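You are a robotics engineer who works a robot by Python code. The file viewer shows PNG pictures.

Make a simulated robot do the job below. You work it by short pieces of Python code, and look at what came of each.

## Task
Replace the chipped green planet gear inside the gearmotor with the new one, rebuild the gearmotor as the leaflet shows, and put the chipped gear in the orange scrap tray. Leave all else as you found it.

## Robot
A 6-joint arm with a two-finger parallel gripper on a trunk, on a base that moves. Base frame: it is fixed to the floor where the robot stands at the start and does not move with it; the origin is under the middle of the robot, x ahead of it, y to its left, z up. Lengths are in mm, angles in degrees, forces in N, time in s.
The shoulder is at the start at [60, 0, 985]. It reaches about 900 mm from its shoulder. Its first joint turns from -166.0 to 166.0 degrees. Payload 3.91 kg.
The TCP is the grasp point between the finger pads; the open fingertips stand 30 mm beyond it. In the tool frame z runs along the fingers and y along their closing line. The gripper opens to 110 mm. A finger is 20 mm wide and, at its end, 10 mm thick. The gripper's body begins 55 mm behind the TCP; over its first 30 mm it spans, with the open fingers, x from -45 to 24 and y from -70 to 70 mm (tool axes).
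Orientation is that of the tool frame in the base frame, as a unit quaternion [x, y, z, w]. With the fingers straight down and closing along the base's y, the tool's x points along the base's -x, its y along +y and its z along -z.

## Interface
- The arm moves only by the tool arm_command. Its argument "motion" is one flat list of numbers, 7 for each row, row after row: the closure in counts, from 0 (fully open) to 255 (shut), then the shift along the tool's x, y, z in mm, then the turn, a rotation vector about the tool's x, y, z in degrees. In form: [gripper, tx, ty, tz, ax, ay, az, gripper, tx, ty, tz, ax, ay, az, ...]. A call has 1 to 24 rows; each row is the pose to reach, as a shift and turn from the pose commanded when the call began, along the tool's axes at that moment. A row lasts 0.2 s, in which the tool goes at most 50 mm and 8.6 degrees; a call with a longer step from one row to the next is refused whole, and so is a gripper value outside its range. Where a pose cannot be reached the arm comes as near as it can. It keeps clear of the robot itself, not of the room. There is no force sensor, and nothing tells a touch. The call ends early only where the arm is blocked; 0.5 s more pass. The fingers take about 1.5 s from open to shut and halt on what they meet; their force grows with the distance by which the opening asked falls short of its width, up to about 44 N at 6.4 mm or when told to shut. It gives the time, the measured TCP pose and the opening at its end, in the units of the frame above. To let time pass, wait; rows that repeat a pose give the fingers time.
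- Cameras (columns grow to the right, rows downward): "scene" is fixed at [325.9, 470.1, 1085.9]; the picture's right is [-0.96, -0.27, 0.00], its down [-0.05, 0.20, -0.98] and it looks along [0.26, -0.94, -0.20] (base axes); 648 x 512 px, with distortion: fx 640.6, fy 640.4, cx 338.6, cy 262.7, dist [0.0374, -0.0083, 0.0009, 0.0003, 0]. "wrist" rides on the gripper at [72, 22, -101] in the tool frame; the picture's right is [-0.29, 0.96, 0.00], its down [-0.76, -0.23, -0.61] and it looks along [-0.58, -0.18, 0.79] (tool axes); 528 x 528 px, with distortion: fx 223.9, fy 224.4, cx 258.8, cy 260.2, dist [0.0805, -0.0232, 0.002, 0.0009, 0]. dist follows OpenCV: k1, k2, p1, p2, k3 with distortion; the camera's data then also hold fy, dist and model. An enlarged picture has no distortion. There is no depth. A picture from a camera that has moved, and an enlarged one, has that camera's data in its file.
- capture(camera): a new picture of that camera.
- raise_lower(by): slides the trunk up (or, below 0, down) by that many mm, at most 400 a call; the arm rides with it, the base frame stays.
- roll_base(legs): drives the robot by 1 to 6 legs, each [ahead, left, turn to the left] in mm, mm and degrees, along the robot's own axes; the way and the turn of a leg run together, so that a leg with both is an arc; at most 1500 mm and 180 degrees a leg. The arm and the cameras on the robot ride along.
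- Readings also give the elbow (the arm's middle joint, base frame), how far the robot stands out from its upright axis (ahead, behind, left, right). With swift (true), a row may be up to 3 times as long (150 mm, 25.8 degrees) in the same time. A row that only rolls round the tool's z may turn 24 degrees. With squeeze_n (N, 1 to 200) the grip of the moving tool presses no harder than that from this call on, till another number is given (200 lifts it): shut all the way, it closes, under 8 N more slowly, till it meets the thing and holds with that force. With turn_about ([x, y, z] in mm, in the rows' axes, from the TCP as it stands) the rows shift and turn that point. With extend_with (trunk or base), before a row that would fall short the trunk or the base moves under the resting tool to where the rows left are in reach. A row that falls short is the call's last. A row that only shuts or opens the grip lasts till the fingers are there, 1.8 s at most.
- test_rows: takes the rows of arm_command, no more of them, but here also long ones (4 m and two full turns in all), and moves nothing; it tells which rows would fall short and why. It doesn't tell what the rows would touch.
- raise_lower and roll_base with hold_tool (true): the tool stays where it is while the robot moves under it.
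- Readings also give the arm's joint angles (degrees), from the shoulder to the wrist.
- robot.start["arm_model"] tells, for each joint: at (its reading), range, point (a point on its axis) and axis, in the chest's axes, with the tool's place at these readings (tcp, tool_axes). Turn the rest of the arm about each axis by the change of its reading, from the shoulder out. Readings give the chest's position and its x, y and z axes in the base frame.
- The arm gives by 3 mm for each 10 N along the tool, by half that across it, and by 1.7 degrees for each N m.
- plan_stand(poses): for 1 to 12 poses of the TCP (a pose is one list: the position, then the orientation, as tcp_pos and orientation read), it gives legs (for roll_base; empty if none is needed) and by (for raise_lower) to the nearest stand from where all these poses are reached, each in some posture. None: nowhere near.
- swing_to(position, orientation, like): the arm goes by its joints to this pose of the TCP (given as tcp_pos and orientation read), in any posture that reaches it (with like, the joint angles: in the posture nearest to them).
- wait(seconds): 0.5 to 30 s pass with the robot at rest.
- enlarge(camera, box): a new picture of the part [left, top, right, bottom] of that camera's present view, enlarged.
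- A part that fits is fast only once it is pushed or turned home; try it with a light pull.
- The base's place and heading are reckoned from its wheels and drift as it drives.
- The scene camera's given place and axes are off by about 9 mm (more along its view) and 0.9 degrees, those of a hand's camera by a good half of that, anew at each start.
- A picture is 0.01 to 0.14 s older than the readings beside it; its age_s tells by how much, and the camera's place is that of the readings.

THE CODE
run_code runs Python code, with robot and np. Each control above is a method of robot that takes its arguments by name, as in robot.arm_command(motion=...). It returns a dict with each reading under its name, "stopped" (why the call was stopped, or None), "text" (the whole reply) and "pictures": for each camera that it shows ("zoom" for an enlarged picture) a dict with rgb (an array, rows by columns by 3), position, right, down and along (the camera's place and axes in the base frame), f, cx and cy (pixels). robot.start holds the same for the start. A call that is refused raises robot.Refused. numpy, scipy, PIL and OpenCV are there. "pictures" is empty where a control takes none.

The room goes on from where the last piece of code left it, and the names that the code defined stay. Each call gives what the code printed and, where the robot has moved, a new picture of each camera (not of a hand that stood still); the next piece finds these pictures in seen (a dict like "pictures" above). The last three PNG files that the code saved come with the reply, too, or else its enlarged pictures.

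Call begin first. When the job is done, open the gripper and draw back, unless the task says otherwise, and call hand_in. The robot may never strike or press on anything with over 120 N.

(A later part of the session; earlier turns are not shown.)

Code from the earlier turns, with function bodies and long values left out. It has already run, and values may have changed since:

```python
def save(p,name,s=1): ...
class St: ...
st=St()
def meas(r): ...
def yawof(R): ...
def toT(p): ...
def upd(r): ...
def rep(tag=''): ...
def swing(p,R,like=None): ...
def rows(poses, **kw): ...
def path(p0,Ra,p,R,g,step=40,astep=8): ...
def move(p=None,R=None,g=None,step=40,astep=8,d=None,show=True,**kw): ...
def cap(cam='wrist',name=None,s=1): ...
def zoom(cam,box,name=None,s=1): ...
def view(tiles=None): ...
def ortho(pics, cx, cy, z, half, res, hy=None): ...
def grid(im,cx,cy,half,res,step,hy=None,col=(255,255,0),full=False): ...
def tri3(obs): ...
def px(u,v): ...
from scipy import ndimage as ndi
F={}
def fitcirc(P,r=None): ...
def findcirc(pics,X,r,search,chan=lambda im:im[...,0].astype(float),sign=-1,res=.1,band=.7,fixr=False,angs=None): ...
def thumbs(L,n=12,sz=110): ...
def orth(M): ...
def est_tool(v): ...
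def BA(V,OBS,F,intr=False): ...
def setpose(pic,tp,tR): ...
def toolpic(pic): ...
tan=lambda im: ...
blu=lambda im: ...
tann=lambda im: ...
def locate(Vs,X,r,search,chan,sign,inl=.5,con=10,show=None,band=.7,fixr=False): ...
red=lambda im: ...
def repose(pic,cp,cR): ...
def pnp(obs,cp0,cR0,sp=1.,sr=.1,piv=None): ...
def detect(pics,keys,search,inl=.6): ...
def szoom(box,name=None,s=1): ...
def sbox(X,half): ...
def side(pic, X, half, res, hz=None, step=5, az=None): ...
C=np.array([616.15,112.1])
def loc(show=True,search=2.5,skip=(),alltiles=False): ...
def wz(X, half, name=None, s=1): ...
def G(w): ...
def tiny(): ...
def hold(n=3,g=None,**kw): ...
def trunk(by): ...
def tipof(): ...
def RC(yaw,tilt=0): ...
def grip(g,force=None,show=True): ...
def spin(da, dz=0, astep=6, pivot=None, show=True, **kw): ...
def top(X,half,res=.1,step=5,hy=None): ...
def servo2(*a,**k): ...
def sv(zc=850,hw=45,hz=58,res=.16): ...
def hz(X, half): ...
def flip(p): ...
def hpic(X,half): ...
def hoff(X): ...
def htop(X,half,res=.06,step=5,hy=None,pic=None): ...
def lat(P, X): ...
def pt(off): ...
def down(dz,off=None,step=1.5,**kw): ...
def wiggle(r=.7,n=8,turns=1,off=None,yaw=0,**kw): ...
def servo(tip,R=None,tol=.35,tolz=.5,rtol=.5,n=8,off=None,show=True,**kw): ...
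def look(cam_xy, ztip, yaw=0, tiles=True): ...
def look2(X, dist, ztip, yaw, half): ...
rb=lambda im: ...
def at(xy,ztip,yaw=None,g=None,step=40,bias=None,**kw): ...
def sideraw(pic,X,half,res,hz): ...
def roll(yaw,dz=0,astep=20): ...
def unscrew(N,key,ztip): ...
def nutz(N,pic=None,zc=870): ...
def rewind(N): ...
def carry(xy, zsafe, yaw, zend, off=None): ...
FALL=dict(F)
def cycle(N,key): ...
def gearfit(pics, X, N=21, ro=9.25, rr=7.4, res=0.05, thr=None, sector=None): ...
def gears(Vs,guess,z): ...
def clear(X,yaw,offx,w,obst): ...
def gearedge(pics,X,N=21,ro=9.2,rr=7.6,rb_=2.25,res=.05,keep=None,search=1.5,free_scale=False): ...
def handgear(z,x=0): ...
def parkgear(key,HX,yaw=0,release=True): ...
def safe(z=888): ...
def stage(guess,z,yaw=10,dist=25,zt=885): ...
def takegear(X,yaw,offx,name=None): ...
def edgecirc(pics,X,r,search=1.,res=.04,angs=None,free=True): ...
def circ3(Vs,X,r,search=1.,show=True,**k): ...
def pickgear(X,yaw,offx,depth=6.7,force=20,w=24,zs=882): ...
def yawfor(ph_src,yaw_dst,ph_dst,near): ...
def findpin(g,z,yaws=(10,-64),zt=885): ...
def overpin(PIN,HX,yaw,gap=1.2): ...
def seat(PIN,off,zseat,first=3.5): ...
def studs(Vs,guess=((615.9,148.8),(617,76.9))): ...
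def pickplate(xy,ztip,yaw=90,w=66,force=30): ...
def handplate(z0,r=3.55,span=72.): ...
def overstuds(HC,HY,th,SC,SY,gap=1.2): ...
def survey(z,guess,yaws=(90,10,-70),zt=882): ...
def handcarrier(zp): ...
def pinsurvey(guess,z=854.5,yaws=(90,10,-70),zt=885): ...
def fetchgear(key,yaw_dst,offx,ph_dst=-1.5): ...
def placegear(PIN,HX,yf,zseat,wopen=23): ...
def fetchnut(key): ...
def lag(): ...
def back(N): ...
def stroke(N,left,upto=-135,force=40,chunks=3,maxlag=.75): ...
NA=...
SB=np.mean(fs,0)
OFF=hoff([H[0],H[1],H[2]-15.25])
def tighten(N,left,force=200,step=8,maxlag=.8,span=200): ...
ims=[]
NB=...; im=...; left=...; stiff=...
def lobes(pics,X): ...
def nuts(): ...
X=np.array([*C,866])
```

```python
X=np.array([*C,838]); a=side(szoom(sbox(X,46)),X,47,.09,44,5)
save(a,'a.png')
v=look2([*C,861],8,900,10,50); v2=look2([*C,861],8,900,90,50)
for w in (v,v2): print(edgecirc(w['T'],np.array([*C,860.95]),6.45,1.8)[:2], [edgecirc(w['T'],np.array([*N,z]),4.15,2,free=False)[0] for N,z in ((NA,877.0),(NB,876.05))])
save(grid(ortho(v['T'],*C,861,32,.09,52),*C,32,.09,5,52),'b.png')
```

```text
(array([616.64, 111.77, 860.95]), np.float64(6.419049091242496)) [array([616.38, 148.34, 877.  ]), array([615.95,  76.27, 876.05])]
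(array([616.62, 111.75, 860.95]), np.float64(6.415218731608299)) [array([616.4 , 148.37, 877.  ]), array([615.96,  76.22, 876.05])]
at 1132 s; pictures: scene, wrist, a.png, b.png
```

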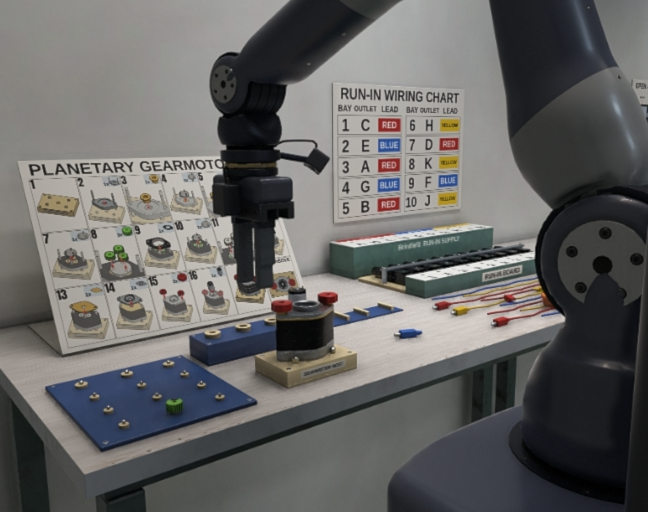

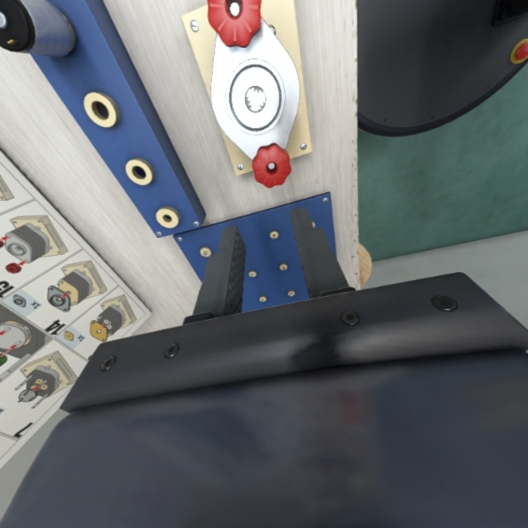

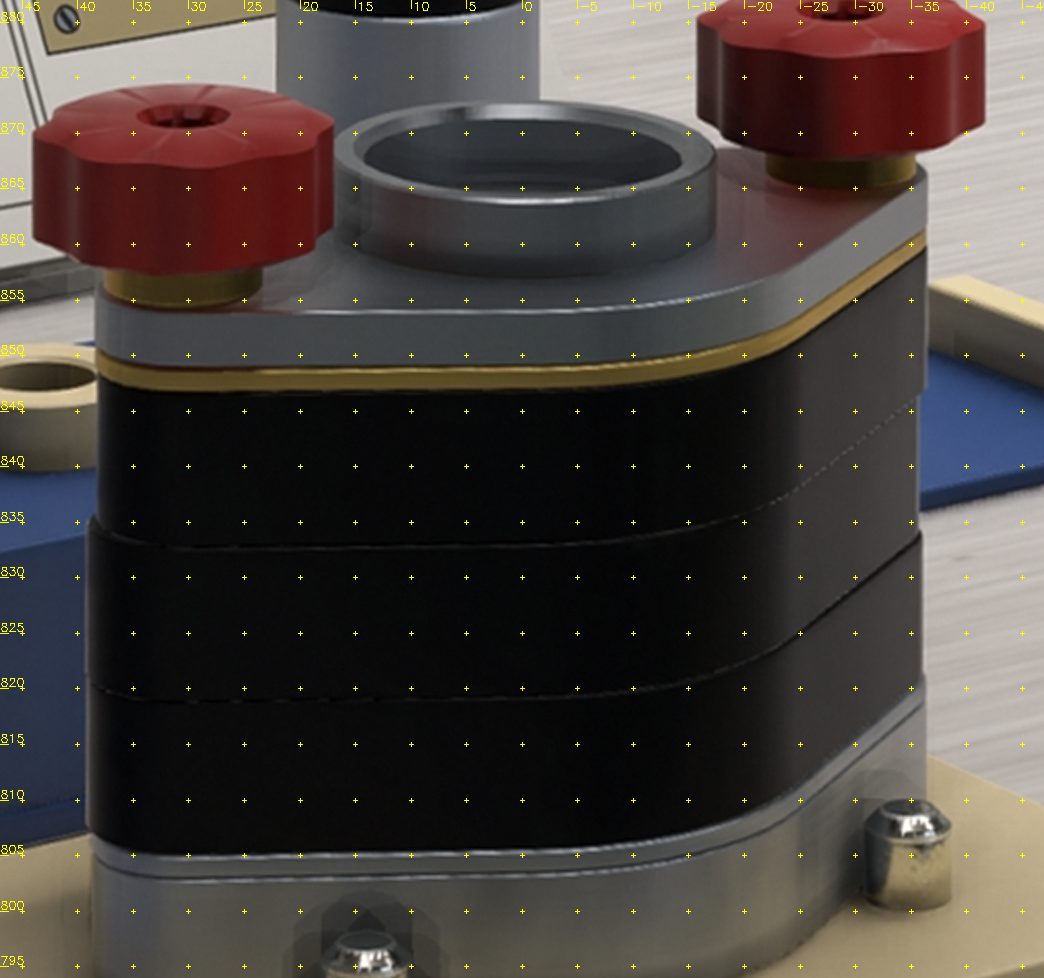

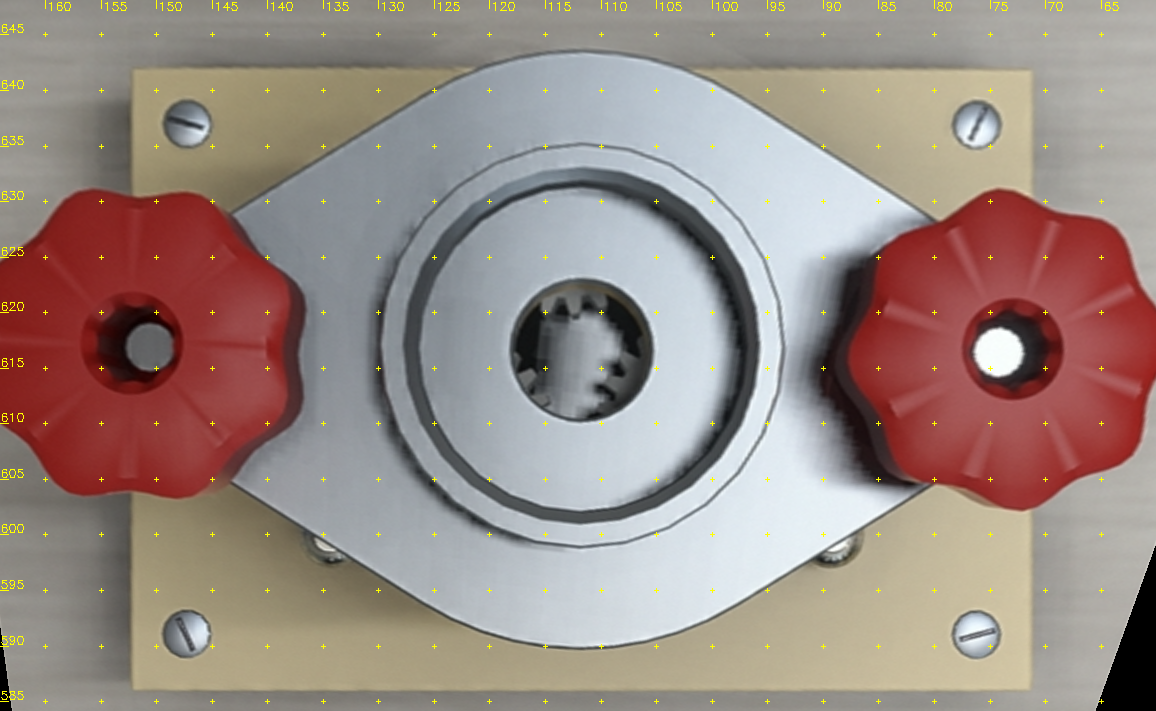

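```python
NA=np.array([616.35,148.3])
at(NA,900,135,G(35)); servo([*NA,882],135,tol=.6,tolz=1,show=False); move(d=[0,0,-10.5],step=4,show=False)
stiff=stroke(NA,1.7,upto=-135,chunks=6)
NA=(NA+st.tip[:2])/2; left,im=back(NA)
move(d=[0,0,20],step=8,show=False); safe(895)
def centre():
    v=look2([*C,870],10,898,10,52)
    a=edgecirc(v['T'],np.array([*NA,876.3]),4.15,2,free=False)[0]; b=edgecirc(v['T'],np.array([*NB,876.05]),4.15,2,free=False)[0]; c=edgecirc(v['T'],np.array([*C,860.95]),6.43,2,free=False)[0]
    sc=(a+b)[:2]/2; sy=np.degrees(np.arctan2(b[0]-a[0],a[1]-b[1])); print('nuts',a[:2],b[:2],'centre',sc,'yaw %.2f'%sy,'cover off',c[:2]-sc); st.NAB=(a[:2],b[:2]); st.cc=c[:2]; return sc,sy
def pinch(SC,yaw,force=8,zt=812.5):
    safe(895); at(SC,895,yaw,G(66)); servo([SC[0],SC[1],884],yaw,tol=.6,tolz=1.5,show=False)
    move(d=[0,0,zt+4-884],step=8,show=False); servo([SC[0],SC[1],zt],yaw,tol=.3,tolz=.6,n=8,show=False)
    grip(255,force); grip(G(66),show=False); move(d=[0,0,70],step=10,show=False); safe(895)
SC,SY=centre()
def stackview(): 
    X=np.array([*C,836]); return side(szoom(sbox(X,46)),X,43,.13,42,5)
ims=[stackview()]
pinch(SC,90+SY-30); ims.append(stackview())
pinch(SC,90+SY+30); ims.append(stackview())
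SC,SY=centre(); save(np.hstack(ims),'a.png')
```

```text
stroke z0 870.78 w0 24.7 [(90.0, 0.76, 0.09, 24.7), (45.0, 0.44, 0.19, 24.7), (0.0, 0.86, -0.04, 24.7), (-45.0, 0.9, -0.2, 24.7), (-90.0, 0.83, -0.0, 24.7), (-135.0, 0.7, -0.1, 24.7)] xy [616.2  147.83]
  nut body bottom 862.33 -> left 0.13
nuts [616.6  148.89] [615.2   76.85] centre [615.9  112.87] yaw -1.12 cover off [ 0.45 -0.53]
grip 53.9
grip 54.3
nuts [616.4  148.13] [615.55  76.08] centre [615.98 112.11] yaw -0.68 cover off [ 0.34 -0.46]
at 1194 s; pictures: scene, wrist, a.png
```

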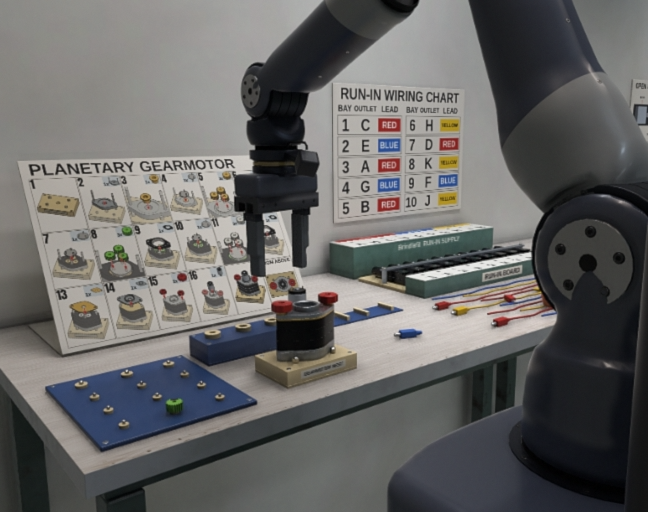

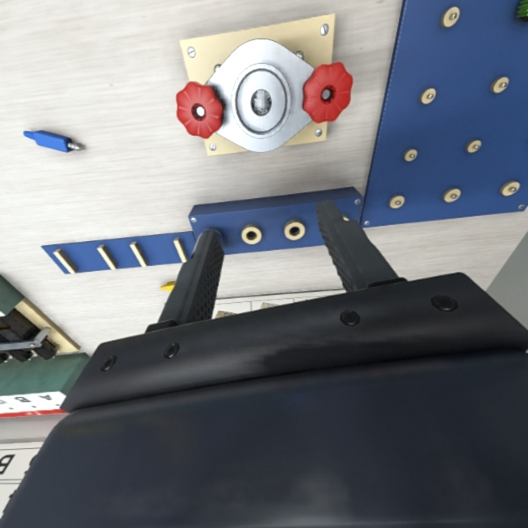

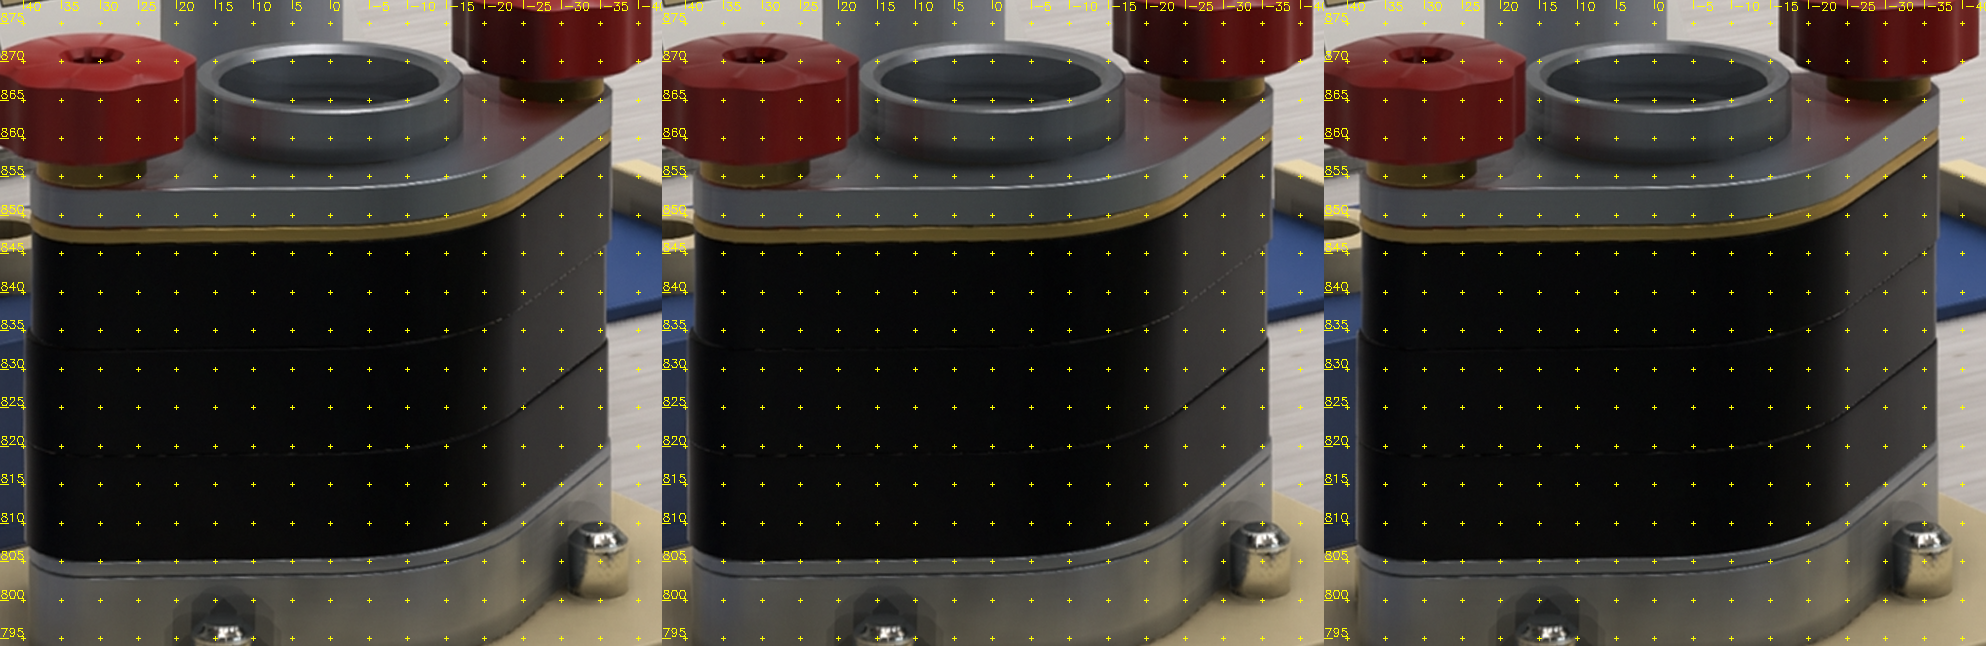

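```python
pinch(SC,90+SY-31,25); pinch(SC,90+SY+31,25); pinch(SC,90+SY-31,25)
SC,SY=centre(); save(stackview(),'a.png')
```

```text
grip 54.3
grip 54.0
grip 53.8
nuts [616.28 148.01] [615.64  75.95] centre [615.96 111.98] yaw -0.51 cover off [ 0.15 -0.31]
at 1231 s; pictures: scene, wrist, a.png
```

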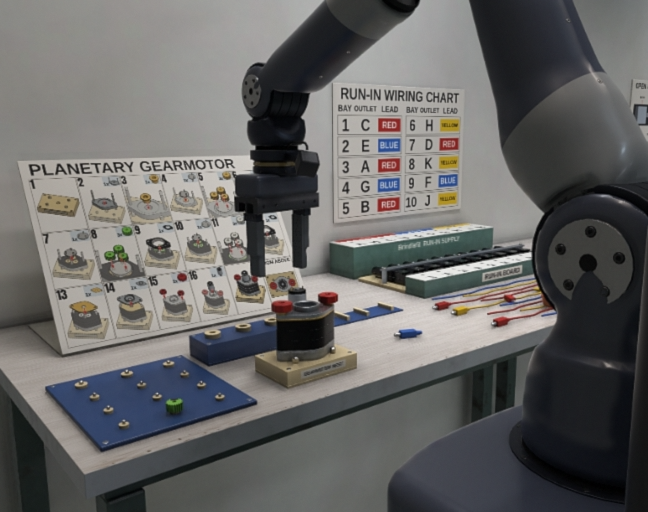

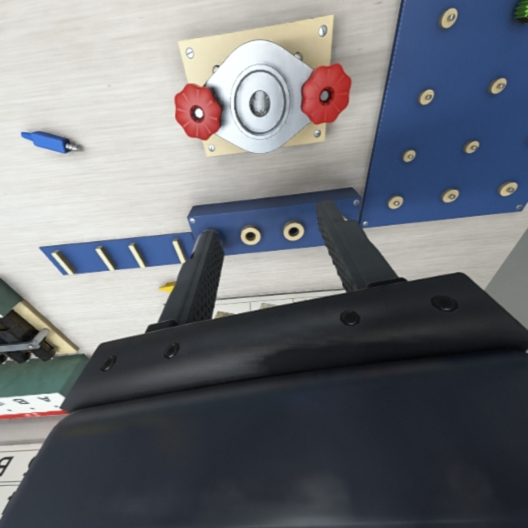

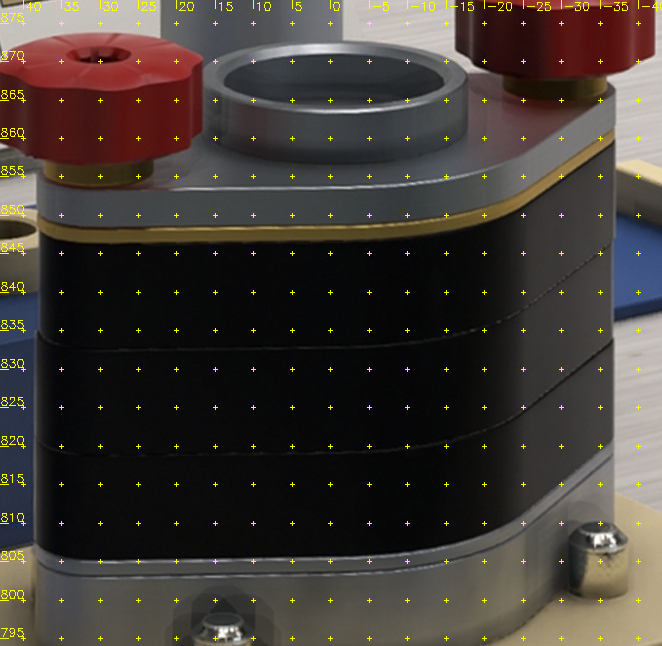

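```python
NA,NB=st.NAB
def handlobe(zt):
    p=hpic([0,0,zt],17); H=edgecirc(p,np.array([0,0,zt]),4.15,1.8,free=False)[0]
    im=ortho(p,H[0],H[1],zt-1.4,16,.05).astype(float); m=ndi.gaussian_filter(im[...,0]/(im.sum(2)+10),1)
    th=np.radians(np.arange(-46,46.1,1.)); rs=np.arange(11,14.3,.03)
    pr=ndi.map_coordinates(m,[(16-np.outer(np.cos(th),rs))/.05-.5,(16-np.outer(np.sin(th),rs))/.05-.5],order=1)
    r=rs[np.argmin(np.gradient(pr,axis=1),1)]; A=np.stack([np.ones(len(th)),np.sin(th),np.cos(8*th),np.sin(8*th)],1); c=np.linalg.lstsq(A,r,rcond=None)[0]
    return (np.degrees(np.arctan2(c[3],c[2]))/8+45)%45-22.5
def tighten(N,y0,step=8,span=140,zt=870.2,maxslip=9):
    servo([*N,zt],y0,tol=.35,tolz=.35,n=10,show=False); grip(255,200,show=False); loc(False); z0=st.tip[2]; w0=st.w; s0=handlobe(876.1-z0); print('z0 %.2f w0 %.1f lobe %.1f'%(z0,w0,s0))
    y=y0
    while y>y0-span:
        y-=step; roll(y,-step/360,step/2); loc(False); s=handlobe(876.1-st.tip[2])-s0
        print(y0-y,'dz %.2f lag %.2f slip %.1f w %.1f'%(st.tip[2]-z0,lag(),s,st.w))
        if lag()>1.2 or st.w>w0+.5 or s>maxslip: return True
    return False
at(NA,900,134,G(35)); servo([*NA,882],134,tol=.6,tolz=1,show=False); move(d=[0,0,-11],step=4,show=False)
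print(tighten(NA,134))
save(np.hstack([nutz(NA)[1],htop([0,0,4.5],16,.1)]),'a.png')
```

```text
z0 870.42 w0 24.5 lobe -1.3
8 dz -0.02 lag 0.06 slip 0.4 w 24.5
16 dz 0.01 lag 0.31 slip 0.2 w 24.5
24 dz -0.07 lag 0.23 slip 0.3 w 24.5
32 dz -0.07 lag 0.36 slip 0.2 w 24.5
40 dz -0.14 lag -0.02 slip 0.2 w 24.5
48 dz -0.20 lag 0.40 slip 0.2 w 24.5
56 dz -0.23 lag -0.01 slip 0.2 w 24.5
64 dz -0.28 lag 0.46 slip -0.0 w 24.5
72 dz -0.27 lag 0.08 slip 0.1 w 24.5
80 dz -0.24 lag 0.20 slip 0.1 w 24.5
88 dz -0.30 lag 0.32 slip 0.1 w 24.5
96 dz -0.33 lag 0.38 slip 0.2 w 24.5
104 dz -0.35 lag 0.29 slip 0.2 w 24.5
112 dz -0.40 lag 0.12 slip 0.2 w 24.5
120 dz -0.37 lag 0.07 slip 0.3 w 24.5
128 dz -0.44 lag 0.10 slip 0.3 w 24.5
136 dz -0.47 lag 0.31 slip 0.3 w 24.5
144 dz -0.46 lag 0.18 slip 0.3 w 24.5
False
at 1253 s; pictures: scene, wrist, a.png
```

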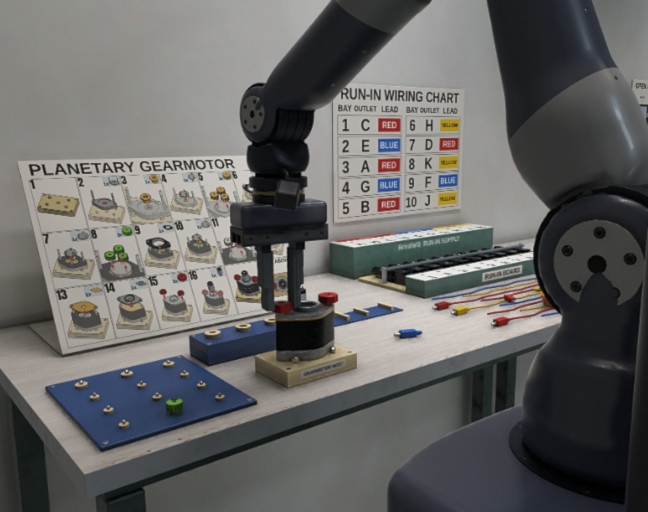

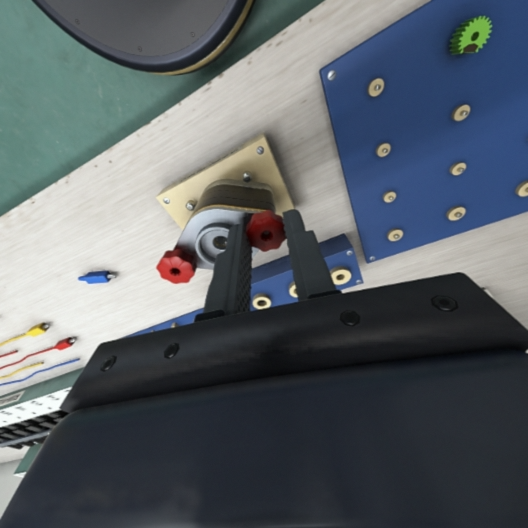

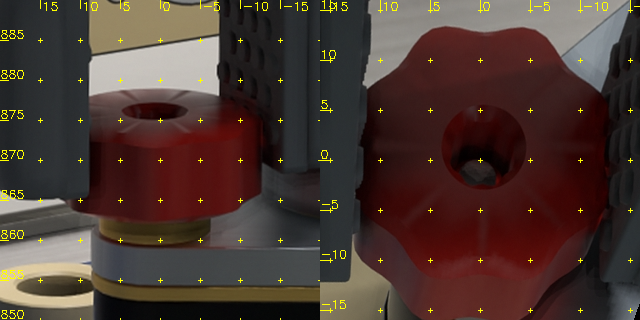

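```python
def more(n,step=8,maxslip=9,z0=870.42,w0=24.5,s0=-1.3):
    for i in range(n):
        y=yawof(st.R)-step
        if y<-150: print('end of range'); return False
        roll(y,-step/360,step/2); loc(False); s=handlobe(876.1-st.tip[2]-.3)-s0
        print(round(y),'dz %.2f lag %.2f slip %.1f w %.1f'%(st.tip[2]-z0,lag(),s,st.w),'true-cmd',st.tp-st.p)
        if lag()>1.2 or st.w>w0+.5 or s>maxslip: return True
    return False
print(more(14))
save(np.hstack([nutz(NA)[1],htop([0,0,4.5],16,.1)]),'a.png')
```

```text
-18 dz -0.41 lag 0.17 slip 0.4 w 24.5 true-cmd [-1.73 -1.04  2.91]
-26 dz -0.41 lag 0.55 slip 0.4 w 24.5 true-cmd [-1.72 -0.98  2.94]
-34 dz -0.40 lag 0.59 slip 0.4 w 24.5 true-cmd [-1.66 -0.95  2.96]
-42 dz -0.43 lag 0.53 slip 0.0 w 24.5 true-cmd [-1.58 -0.97  2.96]
-50 dz -0.41 lag 0.41 slip 0.5 w 24.5 true-cmd [-1.53 -0.92  3.  ]
-58 dz -0.43 lag 0.69 slip 2.5 w 24.5 true-cmd [-1.23 -1.29  3.  ]
-66 dz -0.47 lag 0.53 slip 10.4 w 24.7 true-cmd [-0.89 -1.65  2.98]
True
at 1258 s; pictures: scene, wrist, a.png
```

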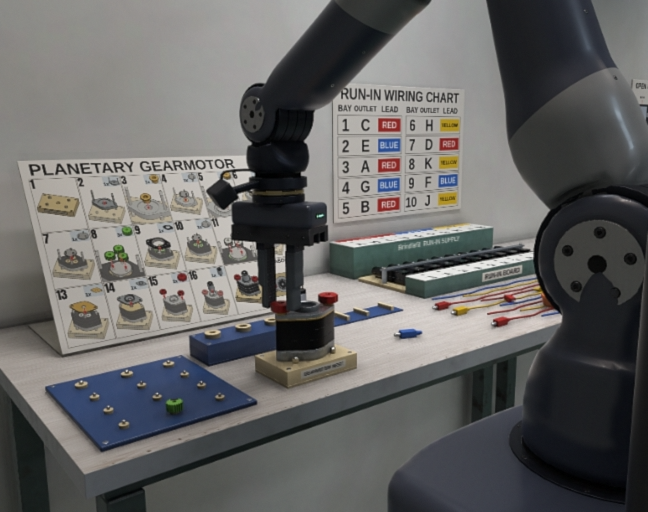

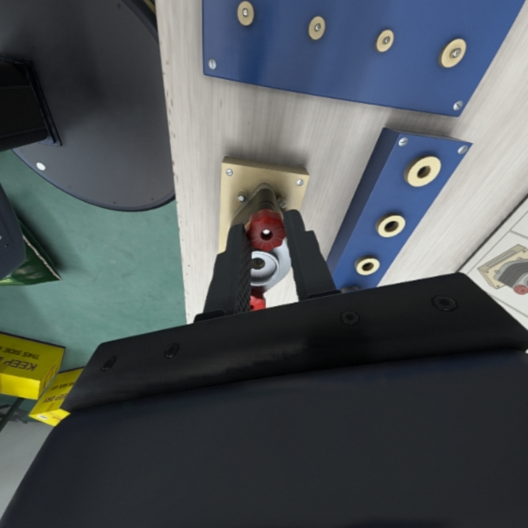

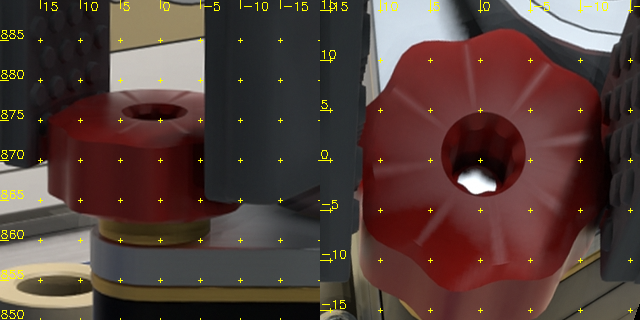

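```python
move(d=[0,0,2.6],show=False); grip(G(35)); move(d=[0,0,20],step=8,show=False); safe(900)
SC,SY=centre(); NA,NB=st.NAB
at(NB,900,117,G(33)); servo([*NB,882],117,tol=.6,tolz=1,show=False); move(d=[0,0,-10.5],step=4,show=False)
print(tighten(NB,117,step=6,span=96,zt=871.1,maxslip=7), st.tp-st.p)
save(np.hstack([nutz(NB)[1],htop([0,0,4],16,.1)]),'a.png')
```

```text
grip 34.6
nuts [617.01 148.23] [615.13  76.31] centre [616.07 112.27] yaw -1.50 cover off [ 0.03 -0.16]
z0 870.33 w0 24.5 lobe -1.8
6 dz 0.04 lag 0.43 slip 1.7 w 24.5
12 dz 0.01 lag 0.33 slip 3.4 w 24.5
18 dz -0.16 lag 0.44 slip 1.5 w 24.5
24 dz -0.14 lag 0.05 slip -3.3 w 24.5
30 dz 0.01 lag 0.27 slip -2.0 w 24.5
36 dz 0.34 lag 0.24 slip 0.1 w 24.5
42 dz 0.09 lag 0.44 slip 1.2 w 24.5
48 dz -0.11 lag 0.60 slip 1.1 w 24.5
54 dz -0.21 lag 0.48 slip 0.2 w 24.5
60 dz -0.18 lag 0.38 slip 0.3 w 24.5
66 dz -0.05 lag 0.23 slip 0.6 w 24.5
72 dz -0.00 lag 0.46 slip 0.1 w 24.5
78 dz -0.05 lag 0.67 slip 0.2 w 24.5
84 dz -0.12 lag 0.54 slip 0.5 w 24.5
90 dz -0.22 lag 0.65 slip 0.7 w 24.5
96 dz -0.31 lag 0.72 slip 0.7 w 24.5
False [-1.81 -1.71  2.45]
at 1284 s; pictures: scene, wrist, a.png
```

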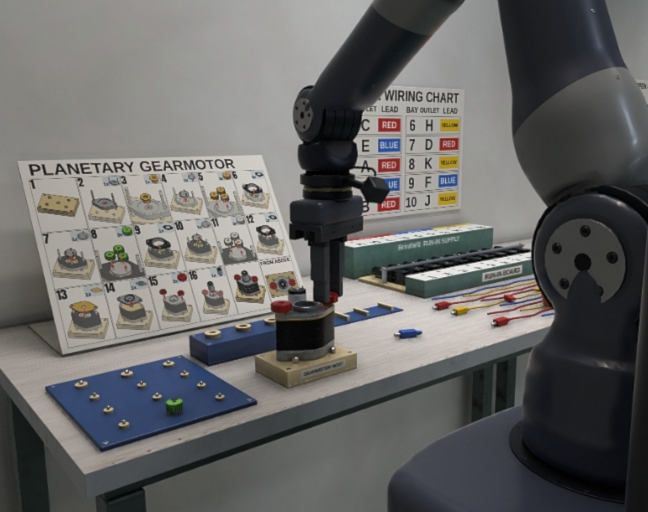

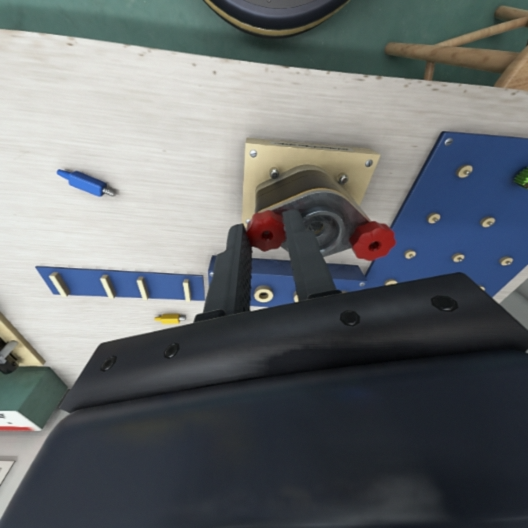

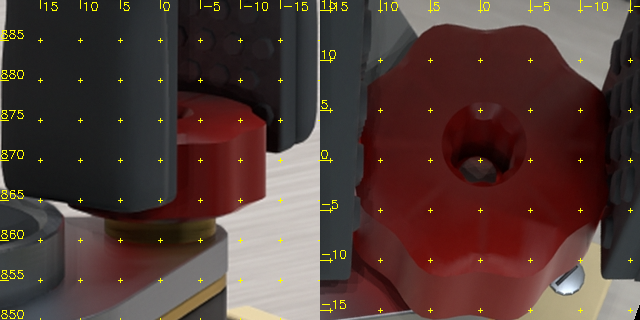

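```python
print(more(12,step=6,maxslip=8,z0=870.33,w0=24.5,s0=-1.8))
save(np.hstack([nutz(NB)[1],htop([0,0,4],16,.1)]),'a.png')
```

```text
15 dz -0.33 lag 0.76 slip 0.7 w 24.5 true-cmd [-1.98 -1.71  2.44]
9 dz -0.38 lag 0.35 slip 0.7 w 24.5 true-cmd [-1.94 -1.76  2.41]
3 dz -0.37 lag 0.78 slip 3.4 w 24.5 true-cmd [-1.34 -1.59  2.44]
-3 dz -0.22 lag 0.57 slip 9.5 w 24.5 true-cmd [-1.79 -1.37  2.6 ]
True
at 1287 s; pictures: scene, wrist, a.png
```

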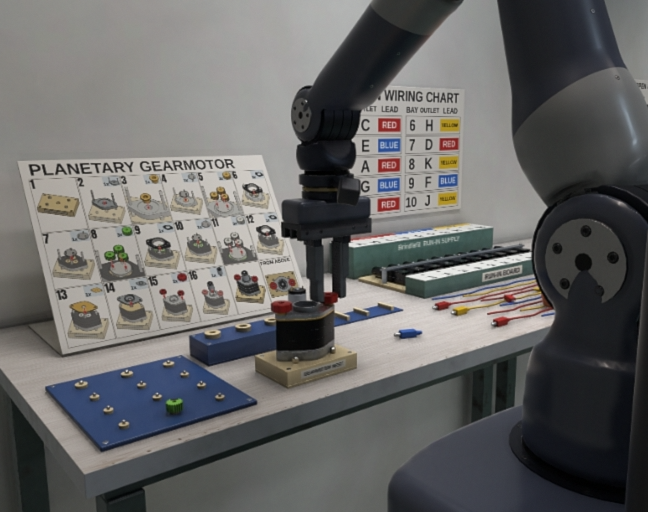

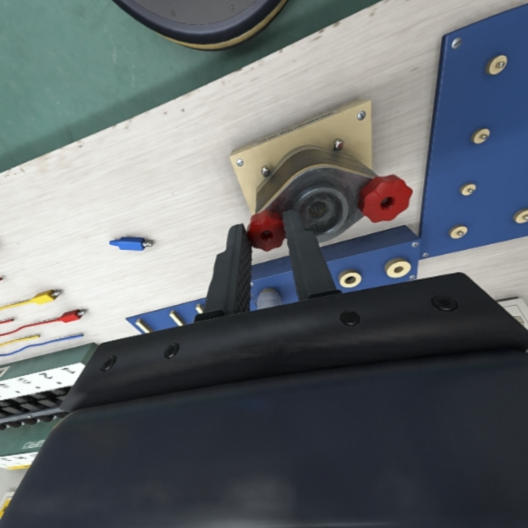

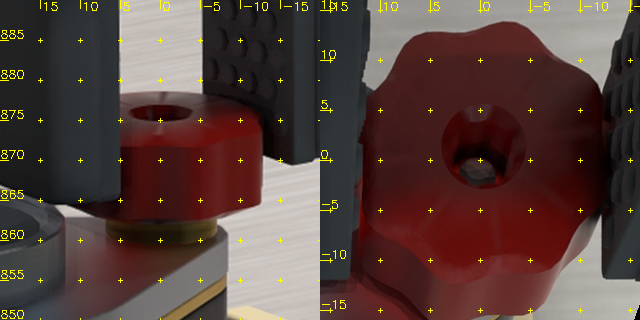

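```python
grip(G(33)); move(d=[0,0,20],step=8,show=False); safe(900)
N_=nuts(); la=[np.median([lobes(v['T'],X) for v in st.Vs]) for X in N_]; print(la)
SC,SY=centre(); NA,NB=st.NAB
y0=la[0]+45*np.round((108-la[0])/45); print(y0)
at(NA,900,y0,G(33)); servo([*NA,882],y0,tol=.6,tolz=1,show=False); move(d=[0,0,-10.5],step=4,show=False)
print(tighten(NA,y0,step=5,span=70,zt=870.8,maxslip=8), st.tp-st.p)
save(np.hstack([nutz(NA)[1],htop([0,0,4],16,.1)]),'a.png')
```

```text
grip 32.5
[617.21 148.02 876.02] r 4.16 [0.03, 0.03, 0.02]
  edge fit [617.03 148.05 876.17] [0.17, 0.35, 0.19] valley angle [-11.56 -10.64 -11.12]
[615.33  75.99 875.83] r 4.16 [0.02, 0.01, 0.01]
  edge fit [615.32  76.02 875.93] [0.01, 0.0, 0.01] valley angle [5.88 5.81 5.79]
[616.32 111.8  860.66] [0.04, 0.04, 0.02] r [6.35 6.38 6.4 ] score [0.33 0.36 0.38]
[np.float64(-11.118906557362244), np.float64(5.809345625362063)]
nuts [617.21 147.91] [615.31  76.03] centre [616.26 111.97] yaw -1.51 cover off [ 0.02 -0.19]
123.88109344263776
z0 871.30 w0 24.4 lobe 0.2
5.0 dz 0.01 lag 1.02 slip 3.0 w 24.6
10.0 dz 0.03 lag 0.90 slip 7.8 w 24.6
15.0 dz 0.02 lag 0.82 slip 13.0 w 24.3
True [-1.6  -1.07  2.88]
at 1307 s; pictures: scene, wrist, a.png
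```

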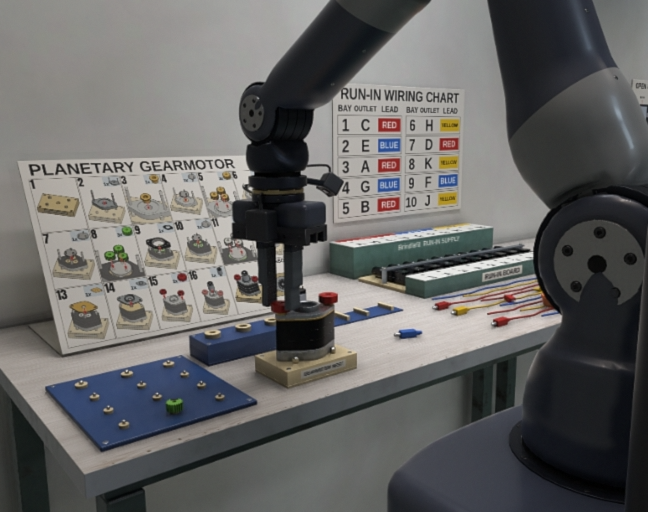

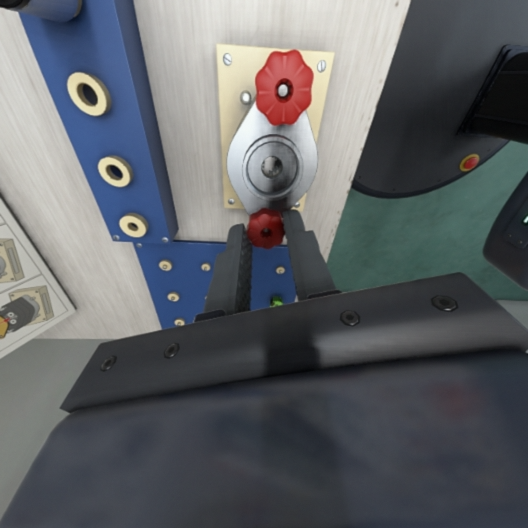

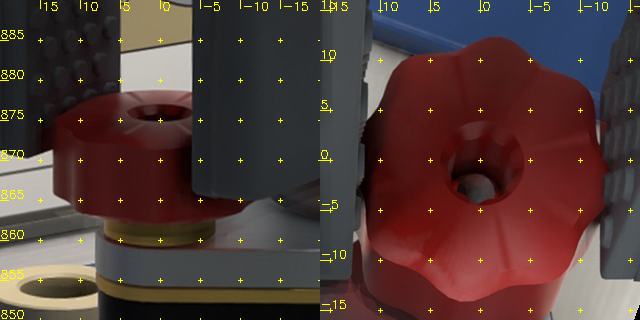

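```python
grip(G(33)); move(d=[0,0,20],step=8,show=False); safe(900)
SC,SY=centre(); CC=st.cc.copy(); print(CC)
v=look2([*CC,861],8,900,10,20); cup=grid(ortho(v['T'],*CC,854.7,12,.05),*CC,12,.05,2)
P=FALL['s3']['X']
at(P[:2]+[30,0],900,10); v=look2([*P[:2],854],25,895,10,22)
MX,r_,sc=edgecirc(v['T'],np.array([*P[:2],855.4]),3.5,2); print(MX,r_,v['n'])
save(np.hstack([cup,grid(ortho(v['T'],*P[:2],854,16,1/15),*P[:2],16,1/15,5)]),'a.png')
at(MX,895,0,G(40)); servo([MX[0],MX[1],865],0,tol=.6,tolz=1,show=False)
move(d=[0,0,-29],step=6,show=False); servo([MX[0],MX[1],835.7],0,tol=.3,tolz=.5,n=10)
grip(255,200); loc(); ztm=815.55-st.tip[2]; print(ztm)
down(-6,step=1.5); down(-16,step=3)
hp_=hpic([0,0,ztm+38.3],18); H,r_,sc=edgecirc(hp_,np.array([0,0,ztm+39.85]),3.5,1.5); print(H,r_)
save(htop([0,0,ztm+38.3],16,.06,pic=hp_),'b.png')
```

```text
grip 33.4
nuts [617.24 147.91] [615.35  76.02] centre [616.29 111.97] yaw -1.51 cover off [ 0.02 -0.19]
[616.31 111.78]
[736.9   41.78 855.4 ] 3.268396146079735 8
servo ok it 3 at [737.07  41.98 835.94] err [0.17 0.2  0.24] rot [ 0.06  0.05 -0.16] n 6 sd [0.05 0.02 0.08] true-cmd [-1.7  -0.63  4.24] w 40.3
grip 26.9
loc tip [737.26  41.57 835.26] yaw -0.16 | true-cmd [-1.49 -1.01  3.56] rot [ 0.03  0.1  -0.16] n 6 maxerr 0.08 sd [0.05 0.02 0.08] w 26.9
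-19.708288590153757
down -6: at [737.55  41.36 840.65] true-cmd [-1.18 -1.22  2.95] rot [ 0.03  0.13 -0.15] n 6 w 26.9
down -16: at [736.88  41.76 857.5 ] true-cmd [-1.9  -0.82  3.81] rot [ 0.02  0.05 -0.16] n 7 w 26.9
[ 0.09 -0.19 20.14] 3.5156417486320315
at 1324 s; pictures: scene, wrist, a.png, b.png
```

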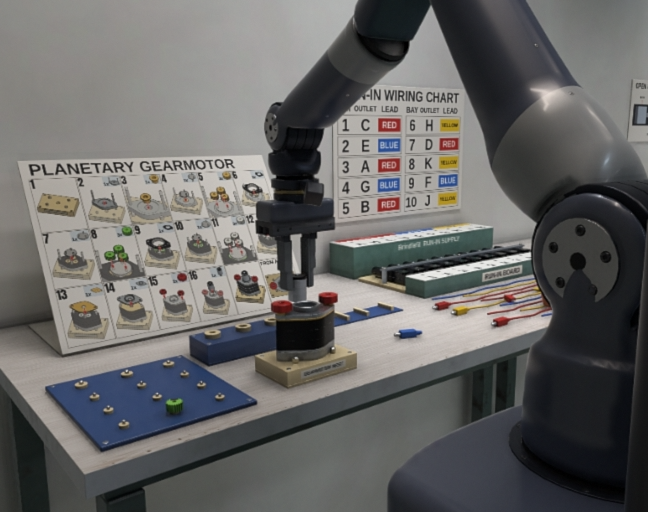

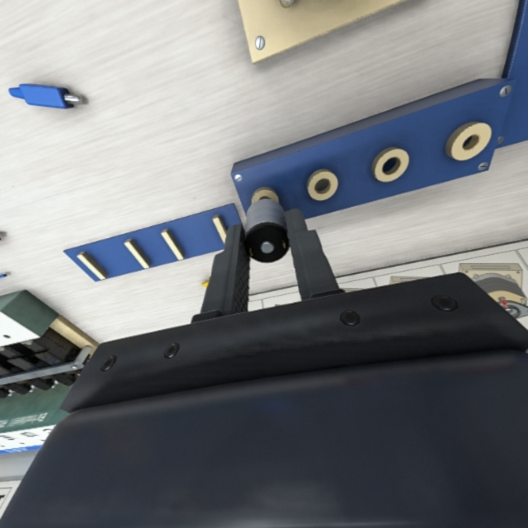

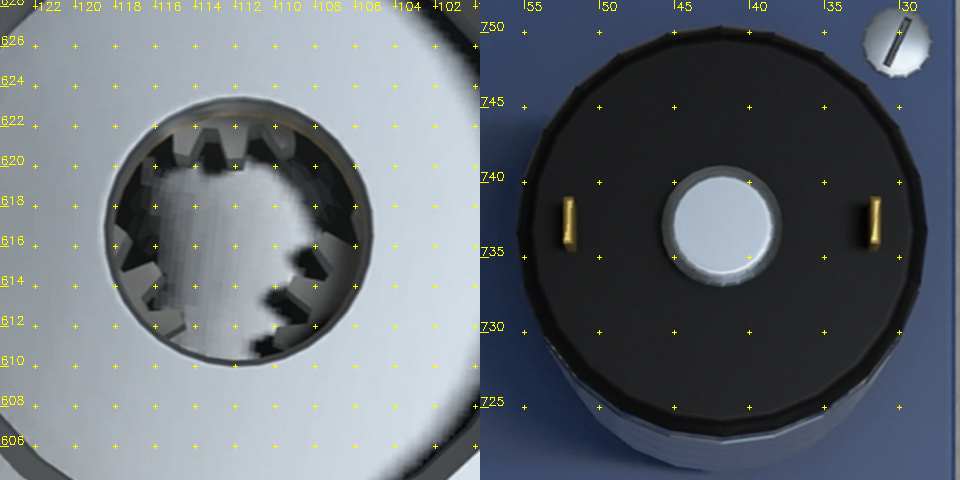

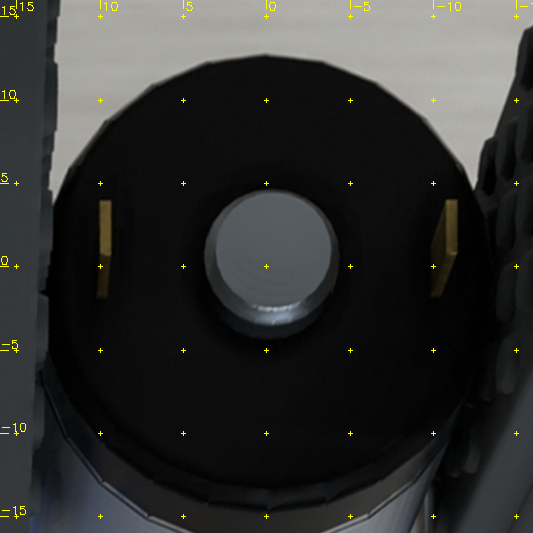

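```python
st.p=st.p+[-1.0,-.6,3.5]
F['s3']=FALL['s3']
PINO=hoff([-.15,-.1,ztm-16.5]); MB=hoff([-.15,-.1,ztm])
carry(CC,935,28.5,918,PINO)
servo([*CC,876],28.5,off=PINO,tol=.4,tolz=1)
ims=[sv(880,30,30,.12)]
move(d=[0,0,-13],step=4,show=False); servo([*CC,862.3],28.5,off=PINO,tol=.25,tolz=.6,n=10)
q=down(4,PINO,step=4); q=down(q[2]-856,PINO)
servo([*CC,855.8],28.5,off=PINO,tol=.3,tolz=.6,n=6)
ims.append(sv(880,30,30,.12)); save(np.hstack(ims),'a.png')
```

```text
servo ok it 5 at [616.33 112.1  875.45] err [ 0.02  0.32 -0.55] rot [-0.09  0.03 -0.3 ] n 17 sd [0.06 0.04 0.06] true-cmd [-0.88 -0.13 -0.2 ] w 26.9
servo ok it 1 at [616.25 111.97 862.25] err [-0.06  0.19 -0.05] rot [-0.09  0.04 -0.3 ] n 17 sd [0.05 0.04 0.05] true-cmd [-1.45 -0.5   0.13] w 26.9
down 4: at [616.99 112.62 858.01] true-cmd [-0.66  0.16 -0.12] rot [-0.1   0.08 -0.3 ] n 17 w 26.9
down 2.0055567053834693: at [616.74 112.25 856.42] true-cmd [-0.93 -0.22  0.3 ] rot [-0.09  0.07 -0.29] n 16 w 26.9
servo ok it 1 at [616.59 111.72 855.36] err [ 0.28 -0.06 -0.44] rot [-0.09  0.05 -0.29] n 16 sd [0.05 0.04 0.05] true-cmd [-0.83 -0.45  0.34] w 26.9
at 1333 s; pictures: scene, wrist, a.png
```

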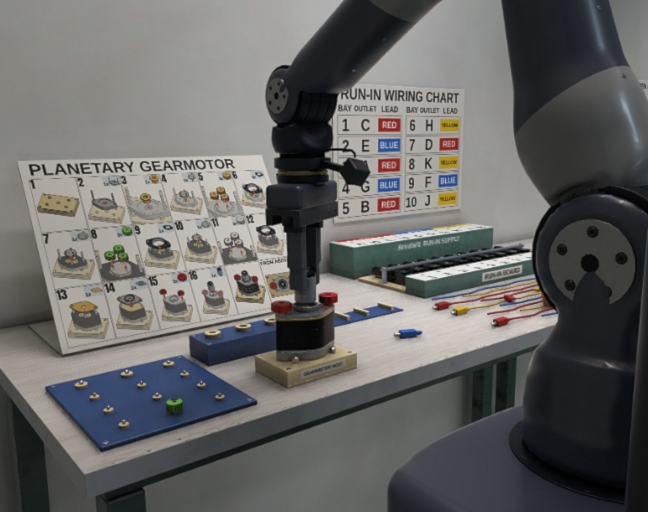

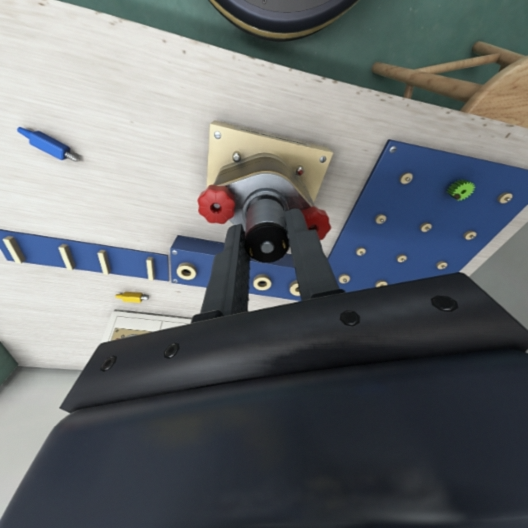

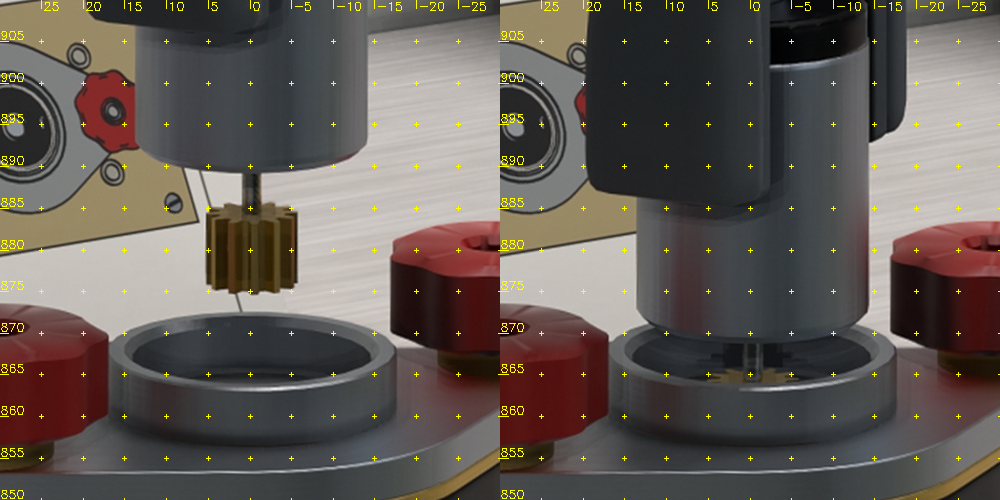

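```python
for dz in (3,2.5,2,1.5,1.5,1.5):
    q=down(dz,MB)
    if (st.tp-st.p)[2]>3: break
save(sv(872,30,30,.1),'a.png')
```

```text
down 3: at [617.01 111.74 868.61] true-cmd [-0.43 -0.45  0.09] rot [-0.1   0.05 -0.31] n 16 w 26.9
down 2.5: at [616.34 111.82 865.73] true-cmd [-1.11 -0.37 -0.29] rot [-0.09  0.02 -0.29] n 16 w 26.9
down 2: at [616.14 111.78 863.6 ] true-cmd [-1.36 -0.44 -0.42] rot [-0.07 -0.02 -0.29] n 16 w 26.9
down 1.5: at [616.23 111.63 861.89] true-cmd [-1.24 -0.6  -0.63] rot [-0.05  0.01 -0.3 ] n 16 w 26.9
down 1.5: at [616.07 111.84 861.2 ] true-cmd [-1.49 -0.37  0.18] rot [-0.07 -0.1  -0.31] n 16 w 26.9
down 1.5: at [616.13 111.8  861.1 ] true-cmd [-1.38 -0.44  1.58] rot [-0.03 -0.05 -0.29] n 16 w 26.9
at 1337 s; pictures: scene, wrist, a.png
```

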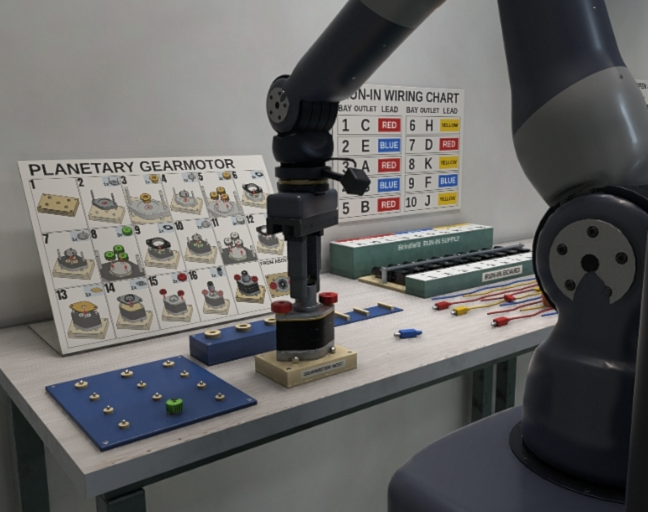

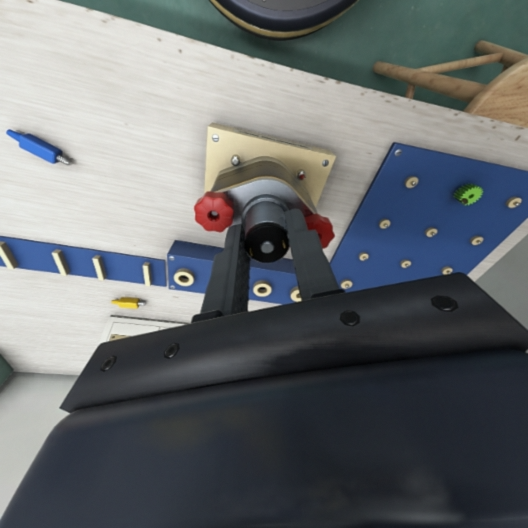

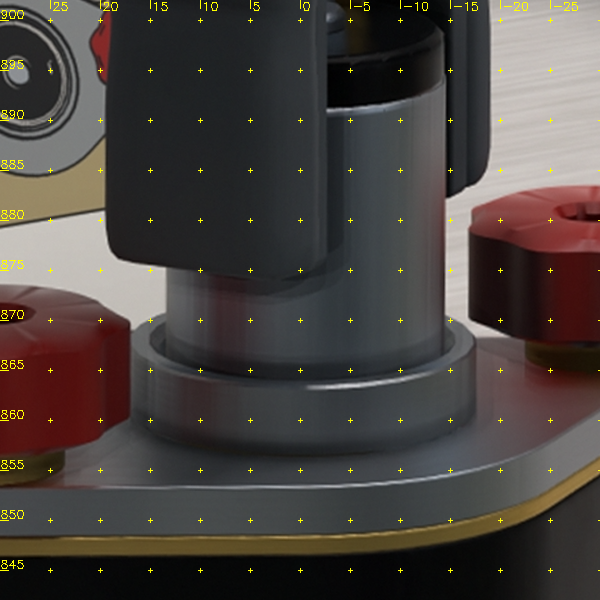

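```python
def termangle(pic,X):
    im=ortho(pic,X[0],X[1],X[2],14,.05).astype(float); xs=14-(np.arange(im.shape[0])+.5)*.05; GX,GY=np.meshgrid(xs,xs,indexing='ij'); R_=np.hypot(GX,GY)
    m=(im[...,0]-im[...,2]>18)&(im[...,1]>im[...,2]+8)&(R_>8)&(R_<12.8)
    lab,n=ndi.label(m); sz=ndi.sum(m,lab,range(1,n+1)); k=np.argsort(sz)[-2:]+1
    c=[np.array([GX[lab==j].mean(),GY[lab==j].mean()]) for j in k]; d=c[0]-c[1]
    return (np.degrees(np.arctan2(d[1],d[0])))%180-90
def mh(): 
    X=np.array([0,0,ztm+40.]); return termangle(hpic(X,16),X)
a0=mh(); print('in hand',a0)
def twist(da,n):
    for i in range(n):
        spin(da,astep=abs(da)/2,show=False); loc(False); a=mh()-a0
        print('yaw %.1f motor %.1f lag %.2f slip %.1f z %.2f'%(yawof(st.tR),yawof(st.tR)+a+a0,lag(),a,pt(MB)[2]),st.tp-st.p)
        if abs(a)>5: return True
twist(-5,6)
tiny()
```

```text
in hand 0.18652972936092738
yaw 23.9 motor 24.2 lag 0.36 slip 0.2 z 861.04 [-1.45 -0.69  1.52]
yaw 18.8 motor 19.1 lag 0.34 slip 0.1 z 861.11 [-1.67 -0.74  1.58]
yaw 13.5 motor 13.6 lag 0.03 slip -0.1 z 861.10 [-1.16 -1.08  1.58]
yaw 8.8 motor 8.8 lag 0.28 slip -0.2 z 861.09 [-0.96 -0.76  1.57]
yaw 4.0 motor 4.0 lag 0.45 slip -0.1 z 861.11 [-0.77 -0.49  1.59]
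yaw -1.1 motor -1.1 lag 0.37 slip -0.1 z 861.09 [-0.73 -0.4   1.56]
at 1342 s; pictures: scene, wrist, t.png
```

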